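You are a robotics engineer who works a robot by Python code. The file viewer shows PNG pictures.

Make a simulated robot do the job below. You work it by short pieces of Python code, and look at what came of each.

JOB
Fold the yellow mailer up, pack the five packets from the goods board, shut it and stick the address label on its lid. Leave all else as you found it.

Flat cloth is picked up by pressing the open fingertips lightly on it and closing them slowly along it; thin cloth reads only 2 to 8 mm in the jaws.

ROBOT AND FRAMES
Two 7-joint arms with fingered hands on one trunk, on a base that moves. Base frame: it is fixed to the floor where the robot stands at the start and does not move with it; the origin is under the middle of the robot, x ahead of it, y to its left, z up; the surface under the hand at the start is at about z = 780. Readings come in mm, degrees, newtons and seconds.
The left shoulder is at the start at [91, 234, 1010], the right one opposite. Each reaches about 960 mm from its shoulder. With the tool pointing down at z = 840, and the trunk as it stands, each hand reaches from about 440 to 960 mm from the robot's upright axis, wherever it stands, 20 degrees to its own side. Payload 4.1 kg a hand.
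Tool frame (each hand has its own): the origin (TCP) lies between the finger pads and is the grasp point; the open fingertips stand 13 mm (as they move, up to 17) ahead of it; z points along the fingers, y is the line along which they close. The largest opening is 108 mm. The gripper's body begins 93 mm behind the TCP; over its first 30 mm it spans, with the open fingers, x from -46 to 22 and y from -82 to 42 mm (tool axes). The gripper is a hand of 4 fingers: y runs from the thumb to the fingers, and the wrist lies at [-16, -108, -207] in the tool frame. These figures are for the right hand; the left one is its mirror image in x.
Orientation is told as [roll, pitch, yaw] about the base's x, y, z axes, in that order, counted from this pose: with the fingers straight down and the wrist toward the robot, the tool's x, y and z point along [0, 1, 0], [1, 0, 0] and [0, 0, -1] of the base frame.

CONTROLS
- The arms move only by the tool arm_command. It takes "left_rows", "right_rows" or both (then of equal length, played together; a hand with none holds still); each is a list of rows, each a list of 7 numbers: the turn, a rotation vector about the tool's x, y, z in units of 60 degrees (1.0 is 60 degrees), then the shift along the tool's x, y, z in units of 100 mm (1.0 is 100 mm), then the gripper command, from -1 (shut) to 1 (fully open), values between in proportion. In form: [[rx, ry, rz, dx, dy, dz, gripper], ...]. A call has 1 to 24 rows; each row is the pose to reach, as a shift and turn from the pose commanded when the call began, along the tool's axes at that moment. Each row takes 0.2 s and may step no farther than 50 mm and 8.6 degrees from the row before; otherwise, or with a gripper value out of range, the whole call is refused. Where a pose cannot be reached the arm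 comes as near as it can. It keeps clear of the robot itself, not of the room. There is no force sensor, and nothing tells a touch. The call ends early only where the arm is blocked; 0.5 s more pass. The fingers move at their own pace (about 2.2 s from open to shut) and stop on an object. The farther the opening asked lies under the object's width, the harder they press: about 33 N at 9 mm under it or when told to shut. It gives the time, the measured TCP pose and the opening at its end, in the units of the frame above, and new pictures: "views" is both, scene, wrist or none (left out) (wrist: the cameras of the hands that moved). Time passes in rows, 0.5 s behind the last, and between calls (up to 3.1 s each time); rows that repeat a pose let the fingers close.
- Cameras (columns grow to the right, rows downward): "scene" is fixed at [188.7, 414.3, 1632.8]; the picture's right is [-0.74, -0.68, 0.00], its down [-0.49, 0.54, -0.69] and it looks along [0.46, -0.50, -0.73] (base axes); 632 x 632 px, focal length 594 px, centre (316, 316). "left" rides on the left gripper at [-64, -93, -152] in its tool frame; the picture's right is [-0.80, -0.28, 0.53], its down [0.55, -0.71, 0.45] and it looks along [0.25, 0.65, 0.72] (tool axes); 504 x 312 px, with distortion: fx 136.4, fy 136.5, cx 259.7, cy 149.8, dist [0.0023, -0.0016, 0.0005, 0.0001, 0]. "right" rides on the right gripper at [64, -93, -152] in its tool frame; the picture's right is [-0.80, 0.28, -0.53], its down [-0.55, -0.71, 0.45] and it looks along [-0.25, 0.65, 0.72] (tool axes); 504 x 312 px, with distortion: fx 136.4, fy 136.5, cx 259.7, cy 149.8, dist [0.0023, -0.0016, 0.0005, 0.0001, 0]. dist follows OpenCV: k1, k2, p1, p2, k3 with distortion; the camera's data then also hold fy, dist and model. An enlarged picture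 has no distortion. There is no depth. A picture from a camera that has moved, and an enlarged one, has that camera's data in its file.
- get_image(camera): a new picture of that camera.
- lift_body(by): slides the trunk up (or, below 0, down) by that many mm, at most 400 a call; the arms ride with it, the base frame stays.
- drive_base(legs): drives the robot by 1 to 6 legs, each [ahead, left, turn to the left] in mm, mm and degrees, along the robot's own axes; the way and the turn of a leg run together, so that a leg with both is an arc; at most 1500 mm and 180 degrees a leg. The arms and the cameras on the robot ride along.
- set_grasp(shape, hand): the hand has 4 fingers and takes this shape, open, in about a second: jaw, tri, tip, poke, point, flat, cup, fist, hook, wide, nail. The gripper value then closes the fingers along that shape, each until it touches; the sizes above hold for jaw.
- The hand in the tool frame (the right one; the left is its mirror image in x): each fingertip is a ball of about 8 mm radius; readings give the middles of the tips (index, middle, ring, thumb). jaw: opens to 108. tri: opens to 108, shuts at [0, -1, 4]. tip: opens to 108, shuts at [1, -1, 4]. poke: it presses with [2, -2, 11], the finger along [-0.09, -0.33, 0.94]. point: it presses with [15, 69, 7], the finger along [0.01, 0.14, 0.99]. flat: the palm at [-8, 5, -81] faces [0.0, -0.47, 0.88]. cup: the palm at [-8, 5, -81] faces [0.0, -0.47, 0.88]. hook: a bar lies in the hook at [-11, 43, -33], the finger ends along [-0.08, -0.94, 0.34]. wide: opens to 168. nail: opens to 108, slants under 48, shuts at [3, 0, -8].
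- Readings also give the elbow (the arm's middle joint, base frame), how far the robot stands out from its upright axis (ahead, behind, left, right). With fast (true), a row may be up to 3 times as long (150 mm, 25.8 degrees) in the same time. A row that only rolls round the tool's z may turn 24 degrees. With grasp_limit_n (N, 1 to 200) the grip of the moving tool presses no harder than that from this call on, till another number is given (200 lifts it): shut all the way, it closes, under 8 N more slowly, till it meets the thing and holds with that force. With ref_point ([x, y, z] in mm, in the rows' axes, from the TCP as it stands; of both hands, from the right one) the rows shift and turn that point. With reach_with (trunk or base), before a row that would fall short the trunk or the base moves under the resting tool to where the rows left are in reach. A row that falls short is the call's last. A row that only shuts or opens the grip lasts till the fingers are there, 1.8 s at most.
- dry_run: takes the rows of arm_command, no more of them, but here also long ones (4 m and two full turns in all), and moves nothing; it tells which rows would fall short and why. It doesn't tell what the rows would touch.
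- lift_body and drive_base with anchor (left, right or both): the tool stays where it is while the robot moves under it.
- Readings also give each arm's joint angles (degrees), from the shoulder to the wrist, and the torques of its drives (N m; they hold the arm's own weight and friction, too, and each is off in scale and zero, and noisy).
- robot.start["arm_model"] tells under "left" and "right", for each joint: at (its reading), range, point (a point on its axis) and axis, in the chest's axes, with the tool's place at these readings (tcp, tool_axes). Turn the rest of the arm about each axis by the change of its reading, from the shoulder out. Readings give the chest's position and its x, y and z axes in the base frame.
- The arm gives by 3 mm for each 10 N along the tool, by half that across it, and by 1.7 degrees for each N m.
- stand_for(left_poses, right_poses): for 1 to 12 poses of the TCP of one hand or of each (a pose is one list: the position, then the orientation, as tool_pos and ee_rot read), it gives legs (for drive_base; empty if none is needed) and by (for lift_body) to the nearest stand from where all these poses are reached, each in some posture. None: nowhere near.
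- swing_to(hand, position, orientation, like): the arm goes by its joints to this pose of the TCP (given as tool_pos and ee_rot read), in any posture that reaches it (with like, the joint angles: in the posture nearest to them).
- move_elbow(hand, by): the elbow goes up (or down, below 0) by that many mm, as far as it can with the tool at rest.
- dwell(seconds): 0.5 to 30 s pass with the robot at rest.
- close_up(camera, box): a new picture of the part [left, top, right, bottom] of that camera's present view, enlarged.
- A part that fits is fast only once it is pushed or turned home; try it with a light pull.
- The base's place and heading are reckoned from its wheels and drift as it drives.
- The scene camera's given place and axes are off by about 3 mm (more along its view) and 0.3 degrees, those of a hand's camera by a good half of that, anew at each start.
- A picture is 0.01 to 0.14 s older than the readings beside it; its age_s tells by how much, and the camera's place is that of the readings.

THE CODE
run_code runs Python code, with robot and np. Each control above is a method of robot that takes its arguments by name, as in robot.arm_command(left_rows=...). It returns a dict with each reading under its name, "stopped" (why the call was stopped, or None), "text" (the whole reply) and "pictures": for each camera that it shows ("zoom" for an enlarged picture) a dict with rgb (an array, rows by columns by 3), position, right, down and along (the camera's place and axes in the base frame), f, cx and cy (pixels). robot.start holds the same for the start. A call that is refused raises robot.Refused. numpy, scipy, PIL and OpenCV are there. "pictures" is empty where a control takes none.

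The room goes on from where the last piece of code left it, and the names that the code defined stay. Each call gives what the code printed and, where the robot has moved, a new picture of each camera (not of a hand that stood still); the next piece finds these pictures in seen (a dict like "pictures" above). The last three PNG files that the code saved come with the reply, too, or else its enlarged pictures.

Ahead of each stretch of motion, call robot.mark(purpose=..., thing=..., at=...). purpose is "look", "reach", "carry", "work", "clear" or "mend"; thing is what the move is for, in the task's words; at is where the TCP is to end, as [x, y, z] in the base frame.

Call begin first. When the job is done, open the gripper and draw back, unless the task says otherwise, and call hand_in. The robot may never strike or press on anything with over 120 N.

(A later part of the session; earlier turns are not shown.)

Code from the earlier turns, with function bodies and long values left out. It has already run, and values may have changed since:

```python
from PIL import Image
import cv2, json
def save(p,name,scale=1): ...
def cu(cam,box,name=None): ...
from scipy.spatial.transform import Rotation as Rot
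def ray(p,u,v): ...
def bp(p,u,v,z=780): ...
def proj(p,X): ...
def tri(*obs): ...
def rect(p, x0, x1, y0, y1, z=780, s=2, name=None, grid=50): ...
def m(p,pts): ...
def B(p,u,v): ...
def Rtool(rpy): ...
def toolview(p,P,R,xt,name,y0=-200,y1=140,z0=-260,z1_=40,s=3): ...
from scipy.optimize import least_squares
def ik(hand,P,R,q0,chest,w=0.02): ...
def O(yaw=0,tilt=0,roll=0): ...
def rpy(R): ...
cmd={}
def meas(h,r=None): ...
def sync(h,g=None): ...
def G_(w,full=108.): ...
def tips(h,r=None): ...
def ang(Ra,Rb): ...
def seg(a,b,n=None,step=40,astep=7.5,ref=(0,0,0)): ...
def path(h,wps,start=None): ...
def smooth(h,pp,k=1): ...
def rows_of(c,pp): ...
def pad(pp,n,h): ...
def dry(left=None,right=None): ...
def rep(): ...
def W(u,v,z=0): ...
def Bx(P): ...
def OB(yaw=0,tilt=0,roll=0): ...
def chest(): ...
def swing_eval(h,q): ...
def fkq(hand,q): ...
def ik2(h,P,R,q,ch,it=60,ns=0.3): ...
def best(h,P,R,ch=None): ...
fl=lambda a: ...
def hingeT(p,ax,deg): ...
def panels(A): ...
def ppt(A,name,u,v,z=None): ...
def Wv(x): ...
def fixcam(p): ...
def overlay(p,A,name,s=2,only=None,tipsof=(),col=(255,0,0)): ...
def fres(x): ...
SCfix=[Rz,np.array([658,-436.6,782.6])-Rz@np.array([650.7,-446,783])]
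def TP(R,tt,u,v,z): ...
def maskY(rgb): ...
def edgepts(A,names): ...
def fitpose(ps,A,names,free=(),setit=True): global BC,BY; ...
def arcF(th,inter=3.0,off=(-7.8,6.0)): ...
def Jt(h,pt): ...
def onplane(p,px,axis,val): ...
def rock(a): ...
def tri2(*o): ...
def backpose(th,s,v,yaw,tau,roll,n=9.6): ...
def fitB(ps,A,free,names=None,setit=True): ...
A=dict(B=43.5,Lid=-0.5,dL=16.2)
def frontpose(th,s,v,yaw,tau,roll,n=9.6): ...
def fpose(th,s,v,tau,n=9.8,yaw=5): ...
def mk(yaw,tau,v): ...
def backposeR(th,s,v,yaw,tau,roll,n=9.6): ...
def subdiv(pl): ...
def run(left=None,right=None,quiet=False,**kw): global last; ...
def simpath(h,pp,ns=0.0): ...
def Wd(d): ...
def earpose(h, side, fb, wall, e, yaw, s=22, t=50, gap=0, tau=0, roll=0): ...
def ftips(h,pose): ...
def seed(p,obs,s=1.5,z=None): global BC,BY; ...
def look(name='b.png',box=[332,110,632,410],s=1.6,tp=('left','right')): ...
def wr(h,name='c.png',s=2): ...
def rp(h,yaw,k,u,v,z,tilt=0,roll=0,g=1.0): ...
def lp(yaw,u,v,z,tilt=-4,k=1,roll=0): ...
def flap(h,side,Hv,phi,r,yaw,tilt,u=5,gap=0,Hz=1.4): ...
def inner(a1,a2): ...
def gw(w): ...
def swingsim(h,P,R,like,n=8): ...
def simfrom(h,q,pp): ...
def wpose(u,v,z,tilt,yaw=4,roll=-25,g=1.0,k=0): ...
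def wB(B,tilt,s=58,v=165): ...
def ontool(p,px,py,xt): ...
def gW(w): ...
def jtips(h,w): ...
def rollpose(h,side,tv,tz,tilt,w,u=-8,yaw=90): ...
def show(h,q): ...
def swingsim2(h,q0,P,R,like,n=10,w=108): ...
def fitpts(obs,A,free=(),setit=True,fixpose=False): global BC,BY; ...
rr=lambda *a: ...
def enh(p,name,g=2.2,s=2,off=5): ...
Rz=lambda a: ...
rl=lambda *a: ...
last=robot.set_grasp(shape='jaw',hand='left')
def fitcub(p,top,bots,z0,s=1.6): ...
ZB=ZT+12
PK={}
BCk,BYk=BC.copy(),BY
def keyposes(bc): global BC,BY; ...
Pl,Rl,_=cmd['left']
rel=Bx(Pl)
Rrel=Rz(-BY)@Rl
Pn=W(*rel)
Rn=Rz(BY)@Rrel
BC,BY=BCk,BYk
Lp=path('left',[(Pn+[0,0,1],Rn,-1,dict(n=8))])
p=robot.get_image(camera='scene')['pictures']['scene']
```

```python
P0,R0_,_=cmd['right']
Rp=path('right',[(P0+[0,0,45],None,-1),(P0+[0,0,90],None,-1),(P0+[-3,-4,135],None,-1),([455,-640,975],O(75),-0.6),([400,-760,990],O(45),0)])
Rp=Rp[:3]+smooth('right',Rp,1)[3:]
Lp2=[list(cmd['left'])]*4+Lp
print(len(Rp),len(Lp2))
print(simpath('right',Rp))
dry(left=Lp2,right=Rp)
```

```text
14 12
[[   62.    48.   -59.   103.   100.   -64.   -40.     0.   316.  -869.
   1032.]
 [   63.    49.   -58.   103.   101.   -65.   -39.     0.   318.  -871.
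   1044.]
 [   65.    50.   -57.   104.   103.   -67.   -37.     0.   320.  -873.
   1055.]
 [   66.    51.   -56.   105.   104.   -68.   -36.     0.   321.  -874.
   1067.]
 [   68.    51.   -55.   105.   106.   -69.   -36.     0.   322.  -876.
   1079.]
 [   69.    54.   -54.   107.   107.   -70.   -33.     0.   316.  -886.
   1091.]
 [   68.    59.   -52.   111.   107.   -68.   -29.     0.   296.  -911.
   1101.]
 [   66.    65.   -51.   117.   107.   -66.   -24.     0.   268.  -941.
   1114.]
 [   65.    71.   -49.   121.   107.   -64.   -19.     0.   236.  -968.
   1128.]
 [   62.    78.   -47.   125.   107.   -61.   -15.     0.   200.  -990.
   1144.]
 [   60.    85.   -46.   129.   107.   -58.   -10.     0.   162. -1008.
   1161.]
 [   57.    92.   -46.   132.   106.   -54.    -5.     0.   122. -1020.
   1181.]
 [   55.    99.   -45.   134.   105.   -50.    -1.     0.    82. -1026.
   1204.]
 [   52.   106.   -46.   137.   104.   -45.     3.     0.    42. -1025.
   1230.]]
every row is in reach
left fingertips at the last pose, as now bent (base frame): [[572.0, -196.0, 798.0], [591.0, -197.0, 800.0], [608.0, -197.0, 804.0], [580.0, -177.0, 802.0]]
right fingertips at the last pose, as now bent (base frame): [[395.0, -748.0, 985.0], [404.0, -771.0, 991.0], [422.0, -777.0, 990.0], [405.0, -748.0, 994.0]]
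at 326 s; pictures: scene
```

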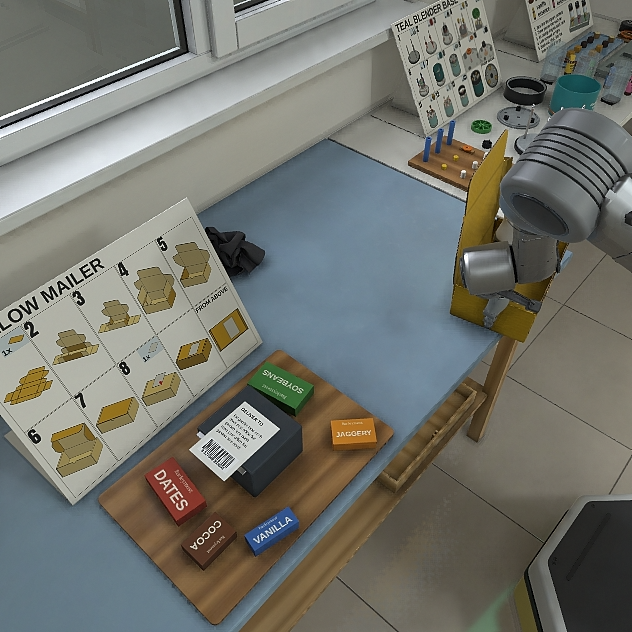

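```python
P0,R0_,_=cmd['right']
Rp=path('right',[(P0+[-2,-2,140],None,-1,dict(n=4)),([470,-620,975],O(78),-0.6),([440,-740,990],O(50),0)])
Rp=Rp[:3]+smooth('right',Rp,1)[3:]
Lp2=[list(cmd['left'])]*5+Lp
robot.mark(purpose='carry',thing='yellow mailer',at=[581,-187,803])
run(left=Lp2,right=Rp)
BC=np.array([585,-300,0.]); BY=0.
p=look('a.png',[280,110,600,430],1.5)
pl=wr('left','b.png')
```

```text
t 329.6
  left [ 581.5 -186.5  802.8] [  0.3   0.1 -90. ] err [0.5 0.5 0. ] 0.3 w 6.8 q [ 85.  60. -96.  84. 139. -50. -72.] elb [ 307.   39. 1165.]
     tips tool [[-9.2, 8.0, 4.1], [8.2, 8.9, 3.4], [28.2, 8.8, -1.6], [-1.0, -11.5, 0.2]]
  right [ 440.9 -739.   991.1] [ 0.2 -0.3 50.3] err [0.9 1.  1.1] 0.5 w 51.8 q [ 58.  95. -46. 129. 104. -53.  -0.] elb [   94. -1026.  1190.]
     tips tool [[9.5, 34.2, 3.4], [-10.3, 34.6, 4.6], [-27.6, 35.1, 0.0], [-2.7, -34.9, 3.2]]
at 330 s; pictures: scene, right, left, a.png, b.png
```

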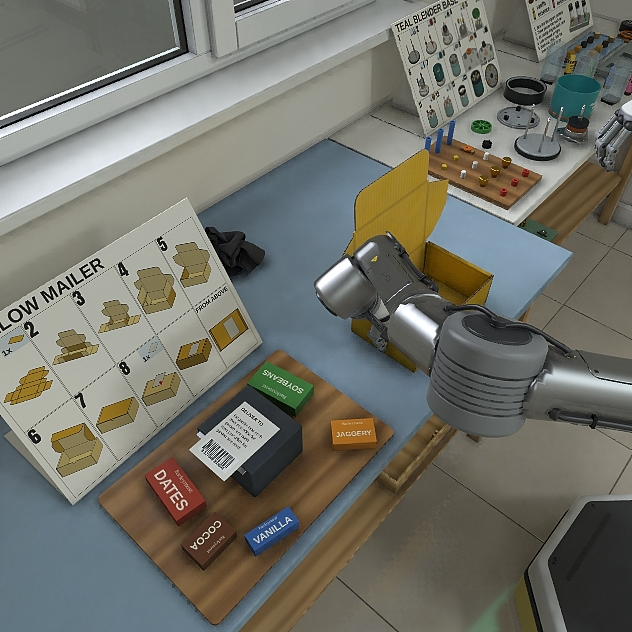

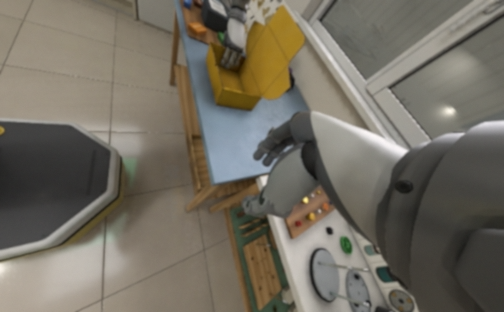

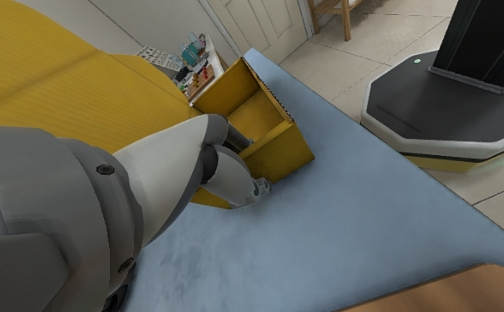

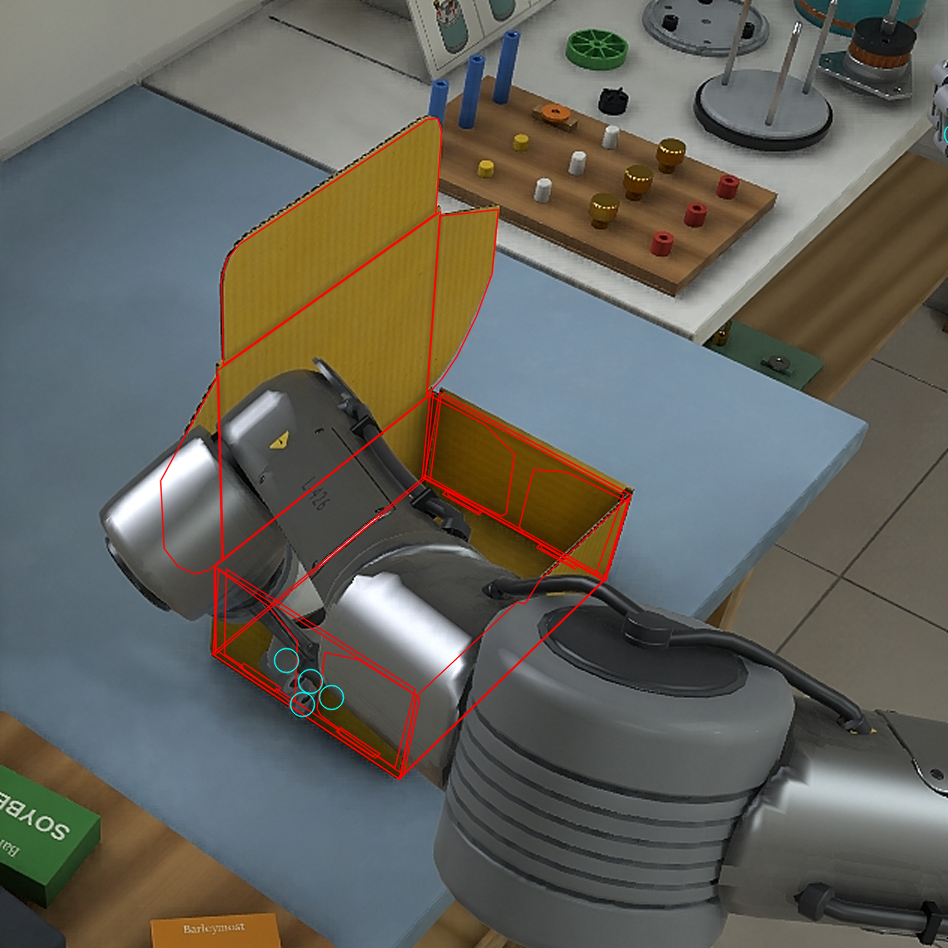

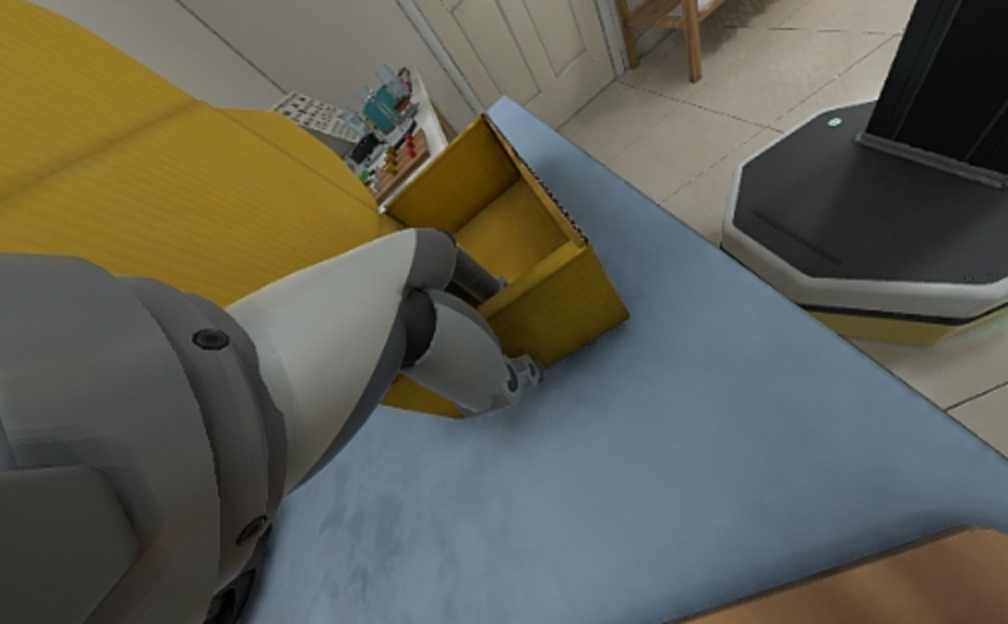

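```python
robot.mark(purpose='clear',thing='yellow mailer',at=[581,-187,900])
P,R,_=cmd['left']
run(left=[[P,R,gw(50)]])
p=look('a.png',[280,110,600,430],1.5)
z=robot.close_up(camera='left',box=[180,40,340,220])['pictures']['zoom']; save(z,'b.png') if False else Image.fromarray(z['rgb']).save('b.png')
z2=robot.close_up(camera='right',box=[190,10,310,130])['pictures']['zoom']; Image.fromarray(z2['rgb']).save('c.png')
```

```text
t 331.7
  left [ 581.5 -186.7  802.4] [  0.2   0.2 -89.9] err [ 0.5  0.3 -0.4] 0.3 w 48.7 q [ 85.  60. -96.  84. 138. -50. -72.] elb [ 310.   42. 1169.]
     tips tool [[-9.4, 31.2, 4.4], [9.2, 33.0, 4.8], [28.3, 33.3, 0.2], [2.7, -32.4, 2.6]]
  right [ 440.9 -739.2  991. ] [ 0.2 -0.3 50.3] err [0.9 0.8 1. ] 0.5 w 51.8 q [ 58.  95. -46. 129. 104. -53.  -0.] elb [   94. -1026.  1190.]
     tips tool [[9.5, 34.2, 3.4], [-10.3, 34.6, 4.6], [-27.6, 35.1, 0.0], [-2.7, -34.9, 3.2]]
at 332 s; pictures: scene, left, a.png, b.png, c.png
```

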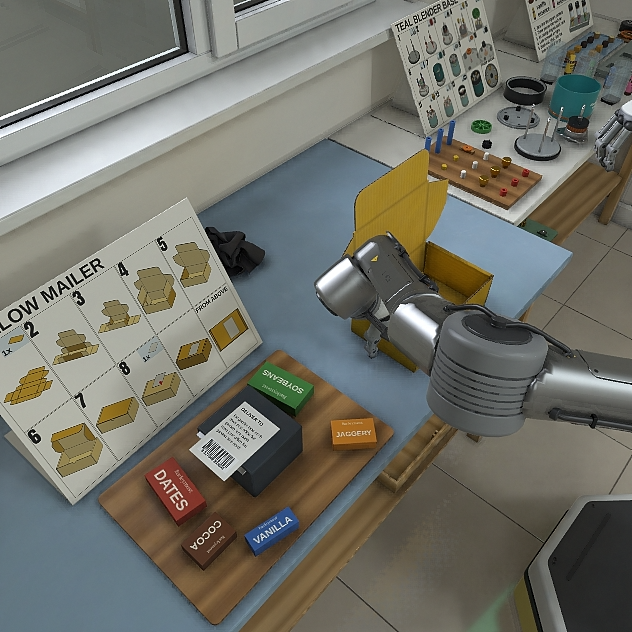

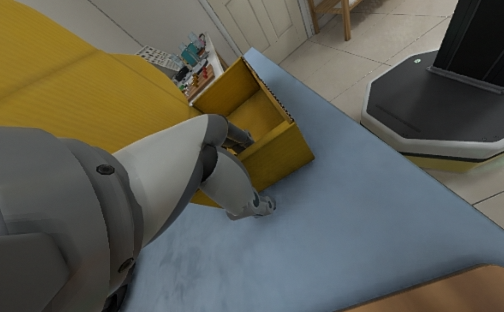

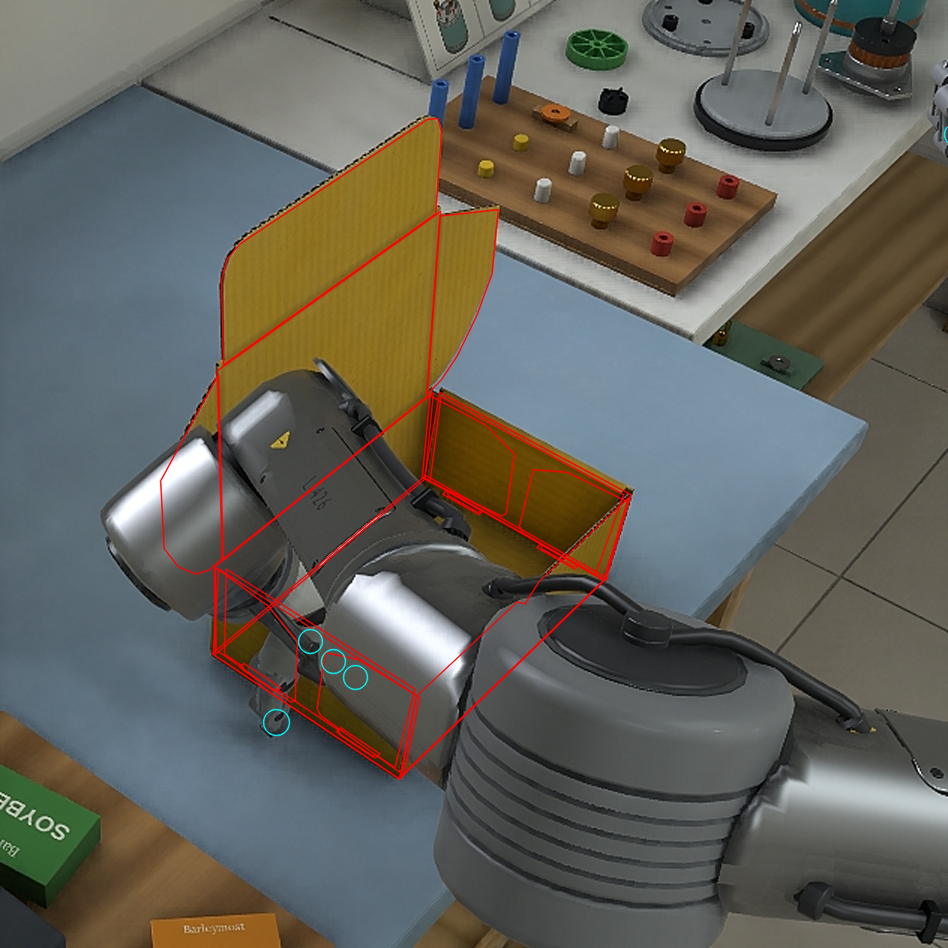

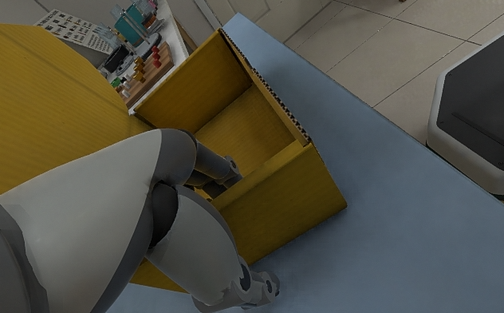

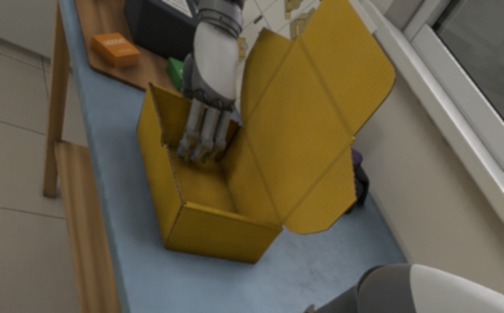

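```python
P,R,g=cmd['left']
Lp=path('left',[(P+[0,0,112],None,g,dict(n=3)),([555,-110,955],O(-58),gw(60)),([518,45,960],O(2),gw(72))])
Lp=Lp[:2]+smooth('left',Lp,1)[2:]
print(simpath('left',Lp)); dry(left=Lp)
print(PK)
ch=chest()+np.array([10,220,0])
for n,P_,R_ in [('cocoa',[536,271,807],O(2)),('dates',[633,256,807],O(-8)),('soy',[650,16,807],O(11)),('jag',[501,-1,807],O(-43)),('van',[480,201,807],O(-12)),('boxR',W(0,-59,15),O(0)),('boxL',W(0,59,15),O(0))]:
    q,e,mg,pts=best('left',np.array(P_,float),R_,ch); print(n,q.round(0),round(e,1),round(mg,1))
```

```text
[[  88.   61.  -96.   85.  139.  -53.  -70.    0.  308.   43. 1183.]
 [  91.   62.  -96.   86.  140.  -55.  -68.    0.  301.   46. 1202.]
 [  94.   64.  -96.   87.  141.  -56.  -65.    0.  292.   51. 1219.]
 [  96.   67.  -97.   90.  140.  -54.  -60.    0.  278.   62. 1231.]
 [  98.   70. -100.   93.  139.  -50.  -54.    0.  260.   75. 1242.]
 [ 100.   74. -103.   97.  137.  -46.  -48.    0.  243.   86. 1253.]
 [ 103.   77. -106.  100.  134.  -42.  -41.    0.  225.   95. 1264.]
 [ 106.   79. -110.  103.  130.  -39.  -33.    0.  208.  103. 1273.]
 [ 110.   81. -115.  106.  126.  -35.  -25.    0.  192.  110. 1280.]
 [ 113.   83. -120.  109.  120.  -32.  -16.    0.  178.  115. 1287.]
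 [ 117.   85. -126.  112.  113.  -29.   -5.    0.  164.  118. 1293.]
 [ 121.   86. -132.  114.  105.  -26.    6.    0.  152.  122. 1298.]
 [ 124.   88. -138.  115.   96.  -25.   19.    0.  140.  126. 1301.]
 [ 126.   89. -141.  117.   86.  -26.   31.    0.  128.  131. 1300.]
 [ 126.   91. -143.  118.   78.  -28.   42.    0.  117.  137. 1295.]
 [ 126.   93. -143.  118.   73.  -31.   50.    0.  107.  143. 1289.]
 [ 126.   95. -143.  118.   68.  -35.   58.    0.   99.  148. 1284.]]
every row is in reach
left fingertips at the last pose, as now bent (base frame): [[549.0, 36.0, 956.0], [550.0, 54.0, 955.0], [549.0, 73.0, 960.0], [484.0, 46.0, 957.0]]
{'jaggery': array([500.7,  -1. ,  47.3,  69.2,  43.9,  18.2]), 'soybeans': array([649.8,  16.4,  11.2,  97.9,  57. ,  23.9]), 'dates': array([632.6, 256.2,  -7.7,  94.7,  49.4,  17.1]), 'cocoa': array([536.1, 270.7, -88. ,  64.2,  43.8,  17.9]), 'vanilla': array([480.3, 200.9,  77.8,  73.2,  27. ,  22.3]), 'disp': array([599.7, 128.1,   1.7, 117.7, 107.2,  72.9])}
cocoa [ 19.  74. -27. 112.  50. -59.  43.] 0.0 32.0
dates [ 38.  67. -40.  93.  61. -55.  25.] 0.0 50.9
soy [ 77.  56. -93. 103.  44. -62.  93.] 0.0 40.6
jag [  79.   73. -105.  125.   43.  -29.   53.] 0.0 18.8
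van [  68.   94. -101.  125.   34.  -29.   69.] 0.0 19.5
boxR [ 88.  13. -96.  86.  49. -72. 105.] 0.0 36.0
boxL [ 84.  30. -96. 102.  43. -72. 104.] 0.0 41.8
at 332 s; pictures: scene
```

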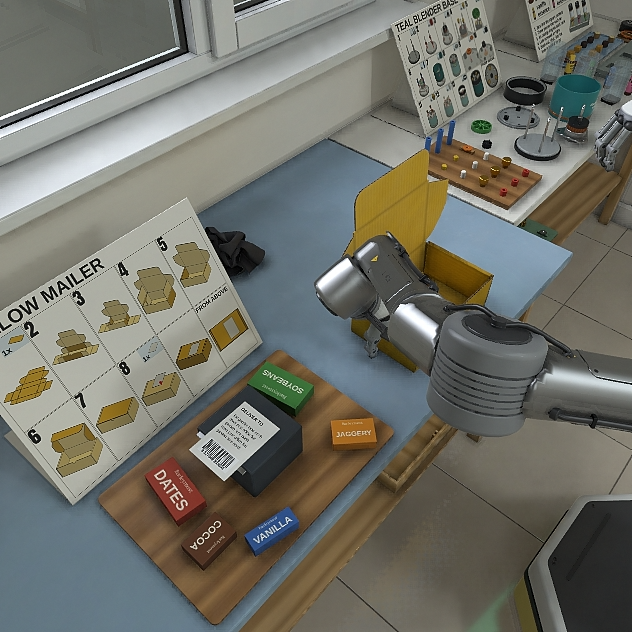

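```python
robot.mark(purpose='reach',thing='cocoa packet',at=[536,271,807])
run(left=Lp)
last=robot.drive_base(legs=[[8,220,0]],anchor='right')
print(last['stopped']); 
sync('left'); sync('right'); rep(); print(last['robot x, y, heading'], last['chest position'])
p=look('a.png',[280,110,600,430],1.5)
pl=wr('left','b.png')
```

```text
t 335.7
  left [517.3  43.8 959.9] [ 0.  -0.1  2. ] err [-0.7 -1.2 -0.1] 0.1 w 70.8 q [ 110.   99. -123.  119.   68.  -40.   55.] elb [  85.  160. 1256.]
     tips tool [[-9.0, 42.8, 4.4], [9.0, 42.9, 4.1], [27.6, 44.0, -0.1], [5.0, -44.8, 3.3]]
  right [ 441.2 -738.6  991. ] [ 0.2 -0.3 50.3] err [1.2 1.4 1. ] 0.5 w 51.8 q [ 58.  95. -47. 129. 103. -53.  -0.] elb [   96. -1026.  1188.]
     tips tool [[9.5, 34.2, 3.4], [-9.9, 35.3, 4.2], [-27.6, 35.1, 0.0], [-2.7, -34.9, 3.2]]
None
t 340.7
  left [527.  262.3 960. ] [ 0.1 -0.1  2. ] err [0. 0. 0.] 0.0 w 70.8 q [ 110.   99. -123.  119.   68.  -40.   55.] elb [  98.  378. 1260.]
     tips tool [[-9.0, 42.8, 4.4], [9.0, 42.9, 4.1], [27.6, 44.0, -0.1], [5.0, -44.8, 3.3]]
  right [ 442.3 -740.   989.7] [ 0.2 -0.3 50.4] err [0. 0. 0.] 0.0 w 51.8 q [ 47. 106. -45. 100. 132. -61. -46.] elb [  42. -810. 1225.]
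     tips tool [[9.5, 34.2, 3.4], [-9.9, 35.3, 4.2], [-27.6, 35.1, 0.0], [-2.7, -34.9, 3.2]]
[-78.5, -207.9, -0.3] [-73.5, -206.4, 1109.4]
at 341 s; pictures: scene, left, a.png, b.png
```

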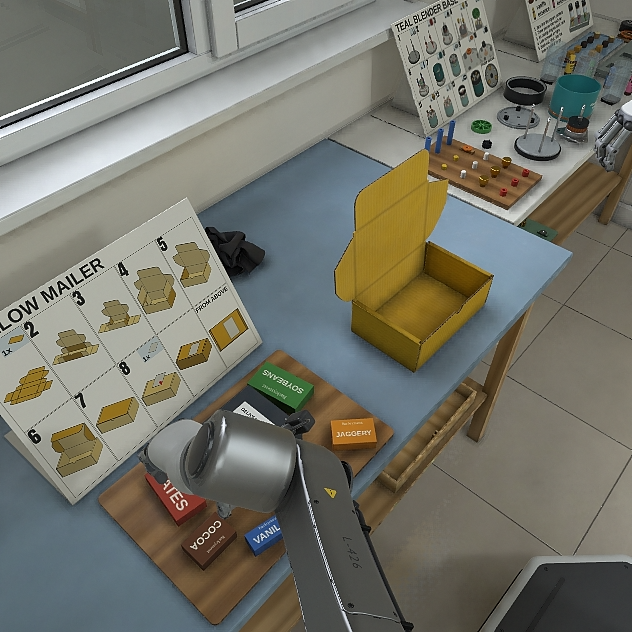

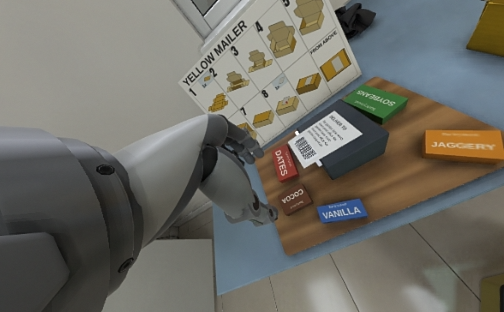

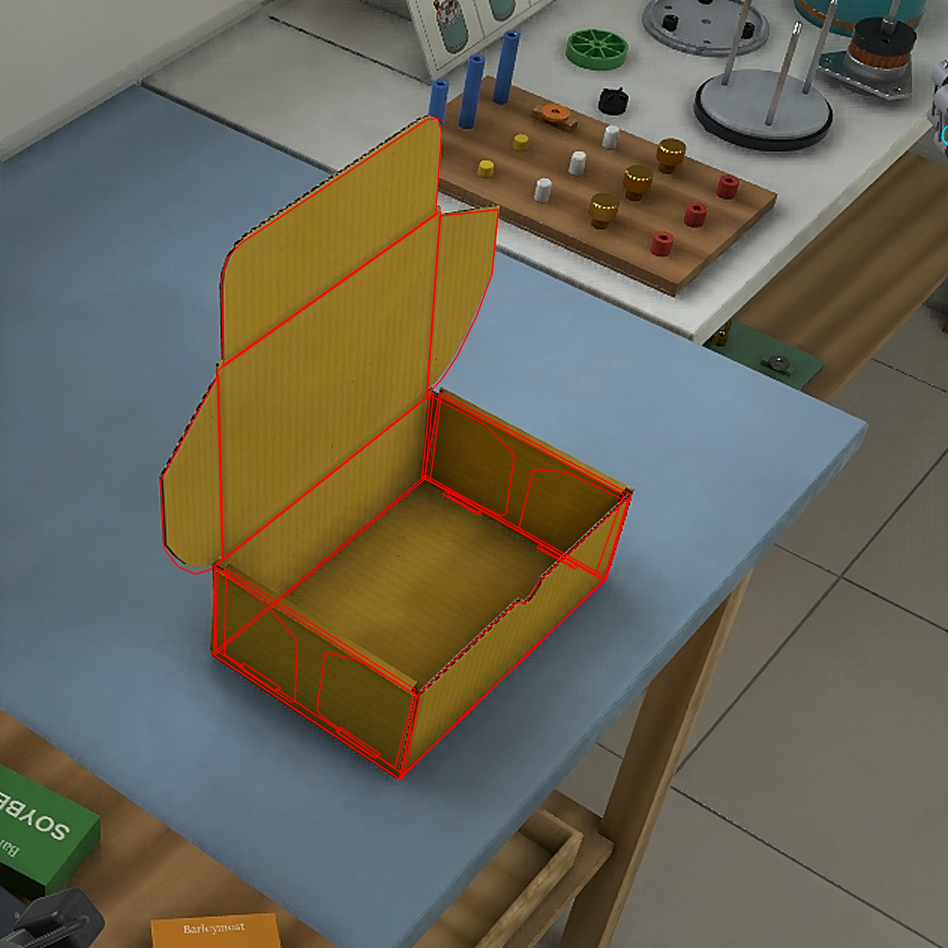

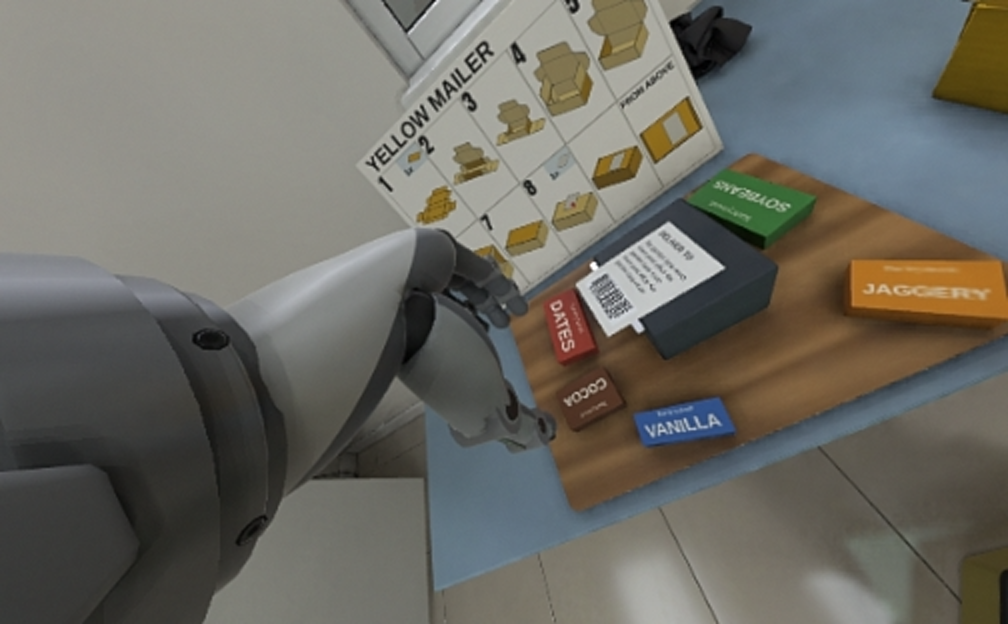

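```python
def cub(k,zb=None,P=None):
    x,y,a,L,Wd_,H=PK[k] if P is None else P; zb=ZB if zb is None else zb
    c,s=np.cos(np.radians(a)),np.sin(np.radians(a))
    return np.array([[x+c*i*L/2-s*j*Wd_/2,y+s*i*L/2+c*j*Wd_/2,zb+h*H] for h in (0,1) for i,j in ((1,1),(1,-1),(-1,-1),(-1,1))])
def ovp(p,name,s=2,keys=None,tipsof=()):
    im=np.ascontiguousarray(cv2.resize(p['rgb'],None,fx=s,fy=s,interpolation=cv2.INTER_CUBIC)); p=fixcam(p)
    for k in (keys or PK):
        X=cub(k)
        if ((X-p['position'])@p['along']).min()<5: continue
        U=((proj(p,X))*s*16).round().astype(np.int32)
        for a,b in [(0,1),(1,2),(2,3),(3,0),(4,5),(5,6),(6,7),(7,4),(0,4),(1,5),(2,6),(3,7)]:
            cv2.line(im,tuple(map(int,U[a])),tuple(map(int,U[b])),(255,0,255) if a>3 else (0,255,255),1,cv2.LINE_AA,4)
    for h in tipsof:
        for X in tips(h):
            d=(X-p['position'])@p['along']
            if d>10: cv2.circle(im,tuple(int(x) for x in proj(p,X)*s),int(8*p['f']*s/d),(0,255,255),1,cv2.LINE_AA)
    Image.fromarray(im).save(name)
z1=cu('left',[255,120,385,235]); ovp(z1,'a.png',2.5)
z2=cu('left',[330,65,504,190]); ovp(z2,'b.png',2.5)
s1=cu('scene',[130,430,310,610]); ovp(s1,'c.png',1.5,tipsof=['left'])
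print(z1['rgb'].shape,z1['f'],z1['position'])
```

```text
(313, 504, 3) 371.5 [ 435.7  194.6 1111.9]
at 341 s; pictures: a.png, b.png, c.png
```

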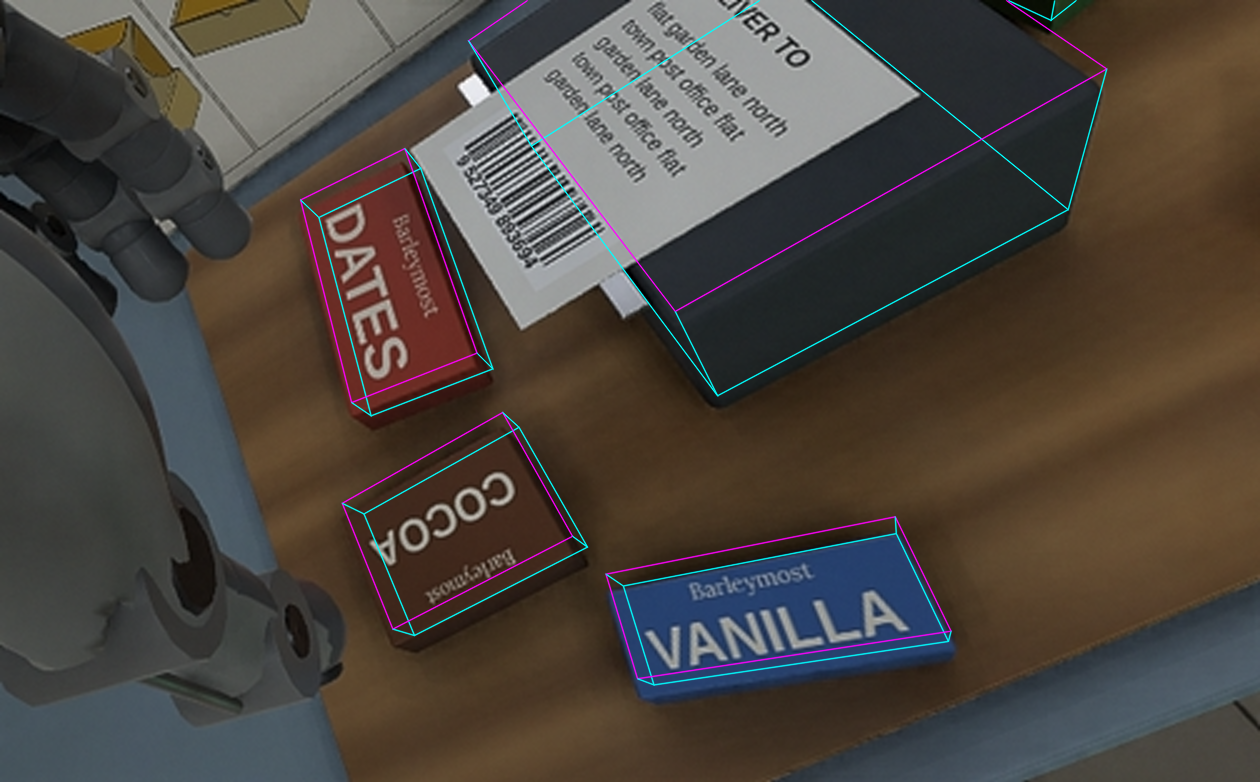

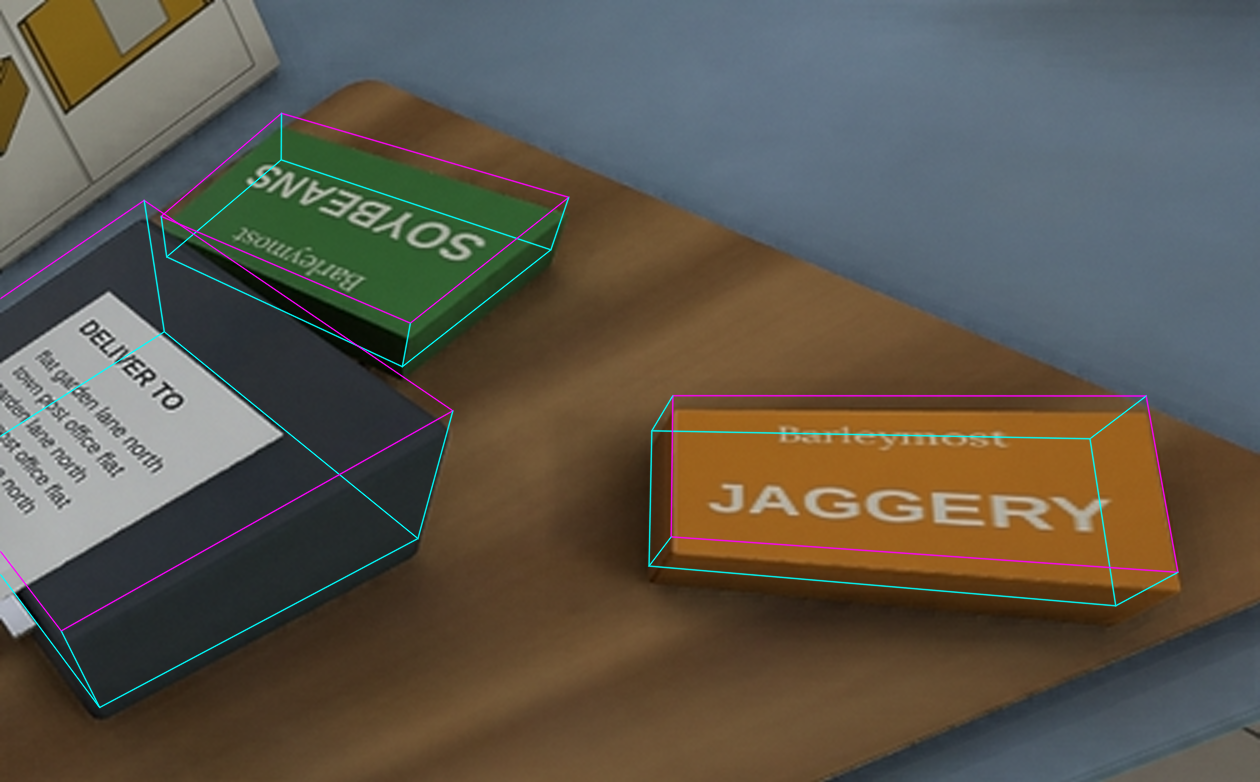

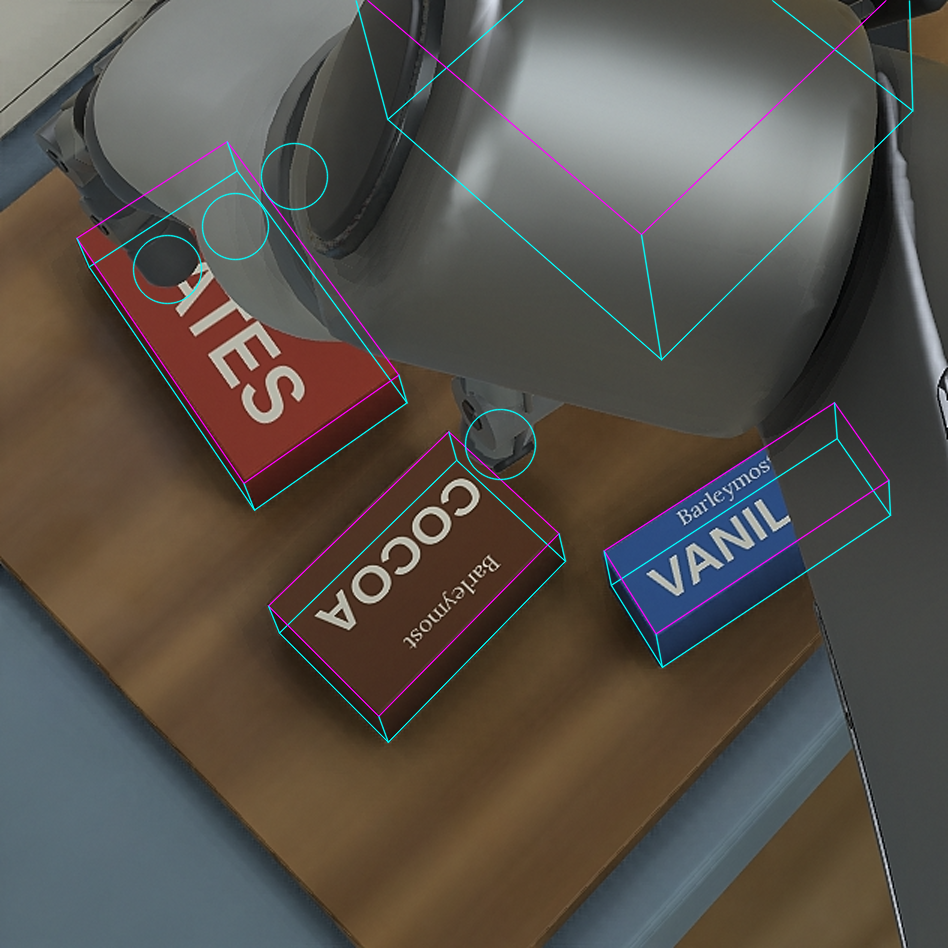

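```python
z3=cu('left',[440,0,504,64]); overlay(z3,A,'a.png',s=2)
z4=cu('right',[190,0,320,125]); overlay(z4,A,'b.png',s=2.5)
s2=cu('scene',[340,225,500,385]); overlay(s2,A,'c.png',s=1.6)
print(SCfix)
```

```text
[array([[ 1., -0.,  0.],
       [ 0.,  1.,  0.],
       [ 0.,  0.,  1.]]), array([ 4.2,  4.8, -0.4])]
at 341 s; pictures: a.png, b.png, c.png
```

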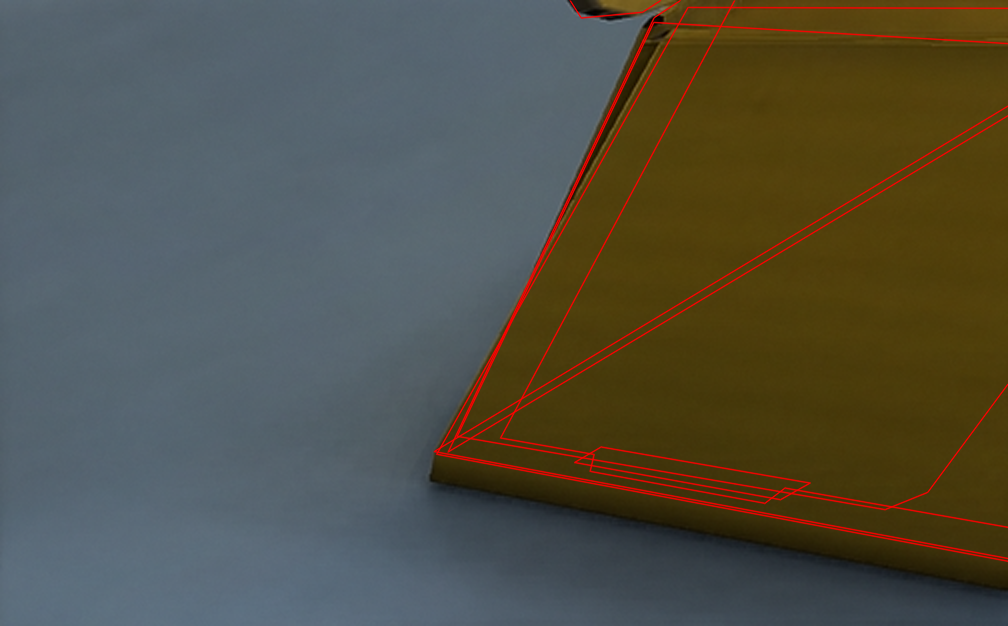

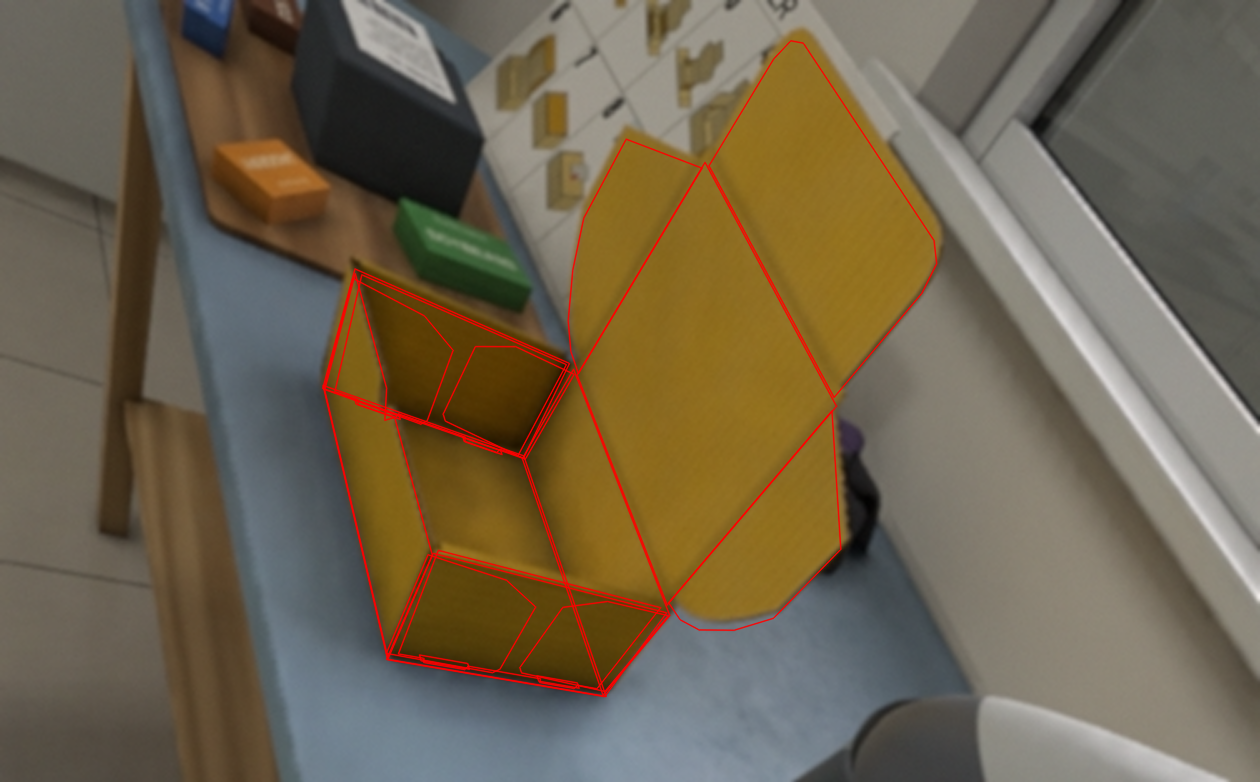

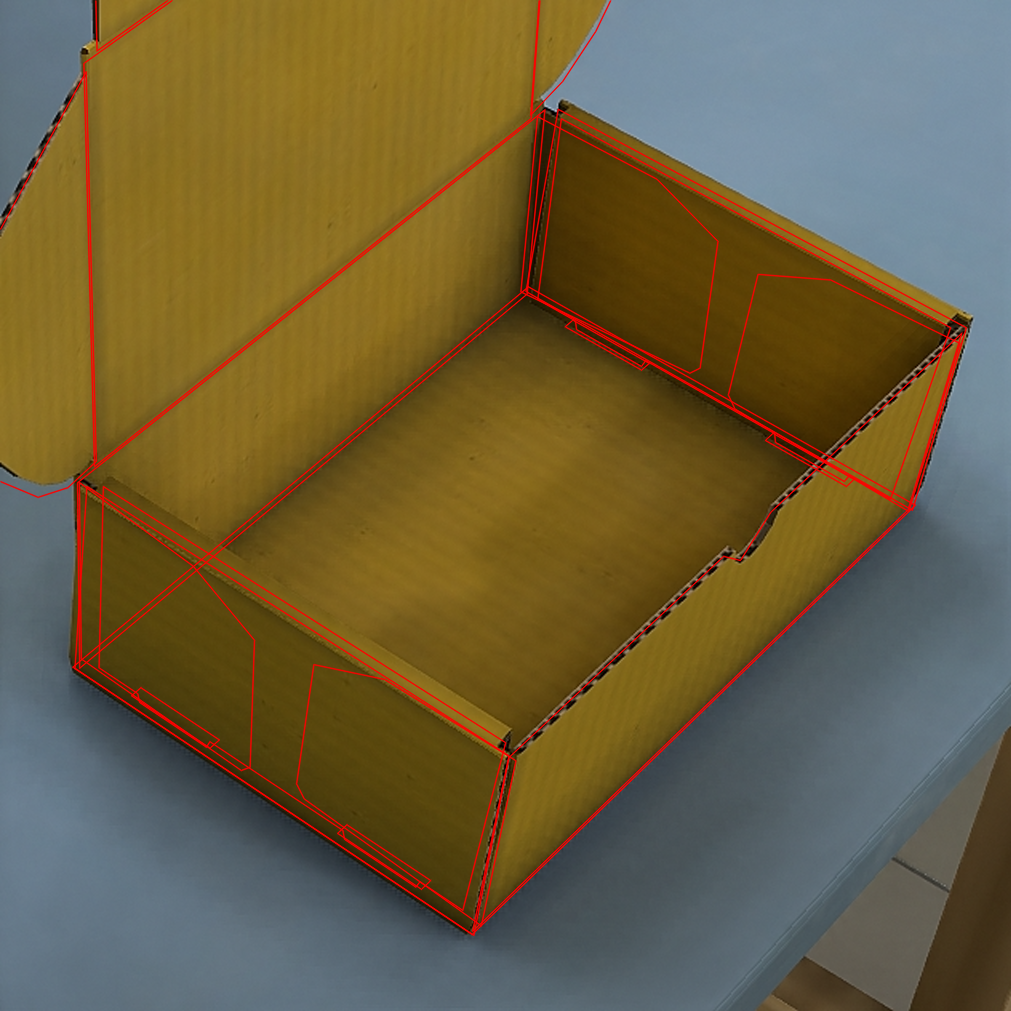

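```python
def nearest_model(p,px,s):
    best_=None
    for k in PK:
        X=cub(k); U=proj(p,X)*s; d=np.linalg.norm(U-px,axis=1); i=d.argmin()
        if best_ is None or d[i]<best_[0]: best_=(d[i],X[i])
    return best_[1]
obs=[]
for p_,L in ((z1,[((717,395),(717,408)),((1068,210),(1068,225)),((895,517),(897,534)),((606,574),(609,589)),((414,635),(414,651)),((587,547),(588,565)),((371,415),(372,429)),((492,369),(492,383))]),
             (z2,[((281,114),(280,128)),((568,197),(566,212)),((410,323),(408,337)),((672,396),(673,410)),((1146,396),(1148,413)),((1178,572),(1181,588)),((671,537),(672,553))])):
    for m,a in L: obs.append((p_,nearest_model(p_,np.array(m),2.5),np.array(a)/2.5,1))
obs+= [(z3,W(75,118.7,0),np.array([430,482])/2,0),(z4,W(-76.7,117,0),np.array([323,388])/2.5,0),(z4,W(-75,-118.7,0),np.array([387,660])/2.5,0),(z4,W(75,-118.7,0),np.array([605,697])/2.5,0)]
SC=fixcam(seen['scene'])['position']
def f(x,usez=True):
    o=[]
    Rz_=Rot.from_euler('z',x[2],degrees=True).as_matrix(); c=np.array([585,0,0.])
    for p_,X,px,k in obs:
        d=(X-SC)/(X-SC)[2]; X2=Rz_@(X+k*d*x[3]-c)+c+[x[0],x[1],0]
        o.append((proj(p_,X2)-px)*((X2-p_['position'])@p_['along'])/p_['f'])
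    return np.r_[np.concatenate(o),x[3]*(0.01 if usez else 100)]
for uz in (True,False):
    r=least_squares(f,np.zeros(4),args=(uz,)); print(r.x.round(2)); print(r.fun[:-1].reshape(-1,2).round(1).tolist())
```

```text
[-3.1  2.7  0.4 -1.8]
[[0.7, 0.5], [0.4, -0.8], [0.6, -0.2], [-0.0, 0.6], [0.8, 0.3], [0.6, -0.8], [-0.3, 0.1], [0.5, -0.3], [-0.8, -2.0], [0.1, -1.3], [0.4, -1.0], [0.0, -0.8], [-0.2, -1.0], [0.1, -0.4], [0.3, -0.9], [-4.5, -0.0], [-5.0, -2.2], [-1.0, 0.8], [-1.5, -0.1]]
[-2.8  2.6  0.4 -0. ]
[[0.3, 0.6], [0.3, -0.9], [0.4, 0.0], [-0.5, 0.8], [0.1, 0.5], [0.0, -0.6], [-1.0, 0.2], [-0.2, -0.3], [-0.9, -2.6], [0.3, -1.7], [0.4, -1.3], [0.2, -1.0], [0.5, -1.2], [0.9, -0.4], [0.5, -1.0], [-4.6, -0.2], [-4.7, -2.0], [-0.9, 0.9], [-1.3, 0.0]]
at 341 s; pictures: none, as the robot has not moved
```

```python
dx,dy,dth,dz=-3.0,2.7,0.35,-1.3
Rz_=Rot.from_euler('z',dth,degrees=True).as_matrix(); c=np.array([585,0,0.])
TF=lambda X: Rz_@(np.asarray(X,float)-c)+c+[dx,dy,0]
PK0={k:v.copy() for k,v in PK.items()}
for k,v in PK.items():
    X=np.array([v[0],v[1],ZB+v[5]]); d=(X-SC)/(X-SC)[2]; X2=TF(X+d*dz); v[0],v[1]=X2[:2]; v[2]+=dth
ZB+=dz
Rs,ts=SCfix; SCfix=[Rz_@Rs, Rz_@(ts-c)+c+[dx,dy,0]]
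BC=TF([BC[0],BC[1],0]); BY+=dth
print({k:v.round(1).tolist() for k,v in PK.items()},ZB,BC,BY)
s2=cu('scene',[340,225,500,385])
fitpts([(s2,'F',(-152,115),(512,753),1.6),(s2,'F',(-152,-115),(964,328),1.6),(s2,'B',(152,115),(82,481),1.6)],A,[],setit=False)
z1=cu('left',[255,120,385,235]); ovp(z1,'a.png',2.5)
```

```text
{'jaggery': [498.2, 0.6, 47.7, 69.2, 43.9, 18.2], 'soybeans': [647.4, 18.8, 11.5, 97.9, 57.0, 23.9], 'dates': [628.8, 258.9, -7.3, 94.7, 49.4, 17.1], 'cocoa': [532.0, 272.9, -87.7, 64.2, 43.8, 17.9], 'vanilla': [476.6, 202.7, 78.1, 73.2, 27.0, 22.3], 'disp': [596.6, 130.4, 2.1, 117.7, 107.2, 72.9]} 790.5 [ 583.8 -297.3    0. ] 0.35
pose [ 584.8 -299.1    0.7] {}
[[1.3, 0.5], [0.2, 0.1], [-1.8, -1.0]]
at 341 s; pictures: a.png
```

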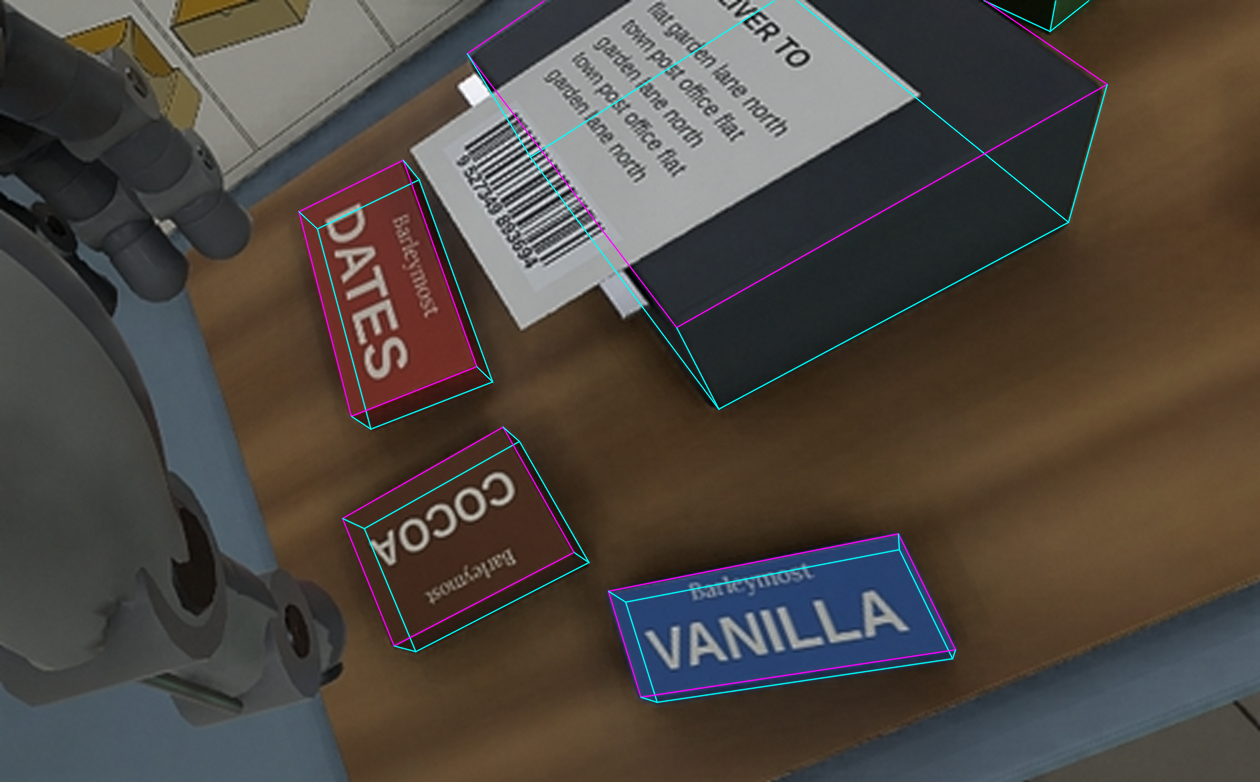

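```python
BC=np.array([584.3,-298.2,0]); BY=0.5
def gpose(k,along,dxt=-3,dyt=0,dz=15):
    x,y,a,L,Wd_,H=PK[k]
    yaw=a if along else (a+90 if a<0 else a-90)
    R=O(yaw); return np.array([x,y,ZB+dz])+R@np.array([dxt,dyt,0]),R,(L if along else Wd_)
Pg,Rg,wg=gpose('cocoa',False,dyt=-0.5)
Lp=path('left',[(Pg+[0,0,70],Rg,gw(56),dict(n=2)),(Pg+[0,0,25],Rg,gw(55),dict(n=2)),(Pg,Rg,gw(55),dict(n=2))])
run(left=Lp)
z1=cu('left',[215,150,345,260]); ovp(z1,'a.png',2,keys=['cocoa','dates'],tipsof=['left'])
```

```text
t 342.5
  left [529.3 272.4 804. ] [ 0.1 -0.2  2.4] err [-2.4  2.5 -1.5] 0.2 w 54.8 q [  82.   91. -119.  112.   34.  -25.   82.] elb [ 149.  381. 1200.]
     tips tool [[-8.3, 35.2, 3.7], [10.6, 34.6, 5.2], [27.8, 36.4, 0.0], [3.0, -34.6, 3.6]]
  right [ 442.1 -740.1  990. ] [ 0.2 -0.3 50.4] err [-0.2 -0.1  0.3] 0.0 w 51.8 q [ 47. 106. -45. 100. 132. -61. -46.] elb [  42. -810. 1225.]
     tips tool [[9.5, 34.2, 3.4], [-9.9, 35.3, 4.2], [-27.6, 35.1, 0.0], [-2.7, -34.9, 3.2]]
at 342 s; pictures: scene, left, a.png
```

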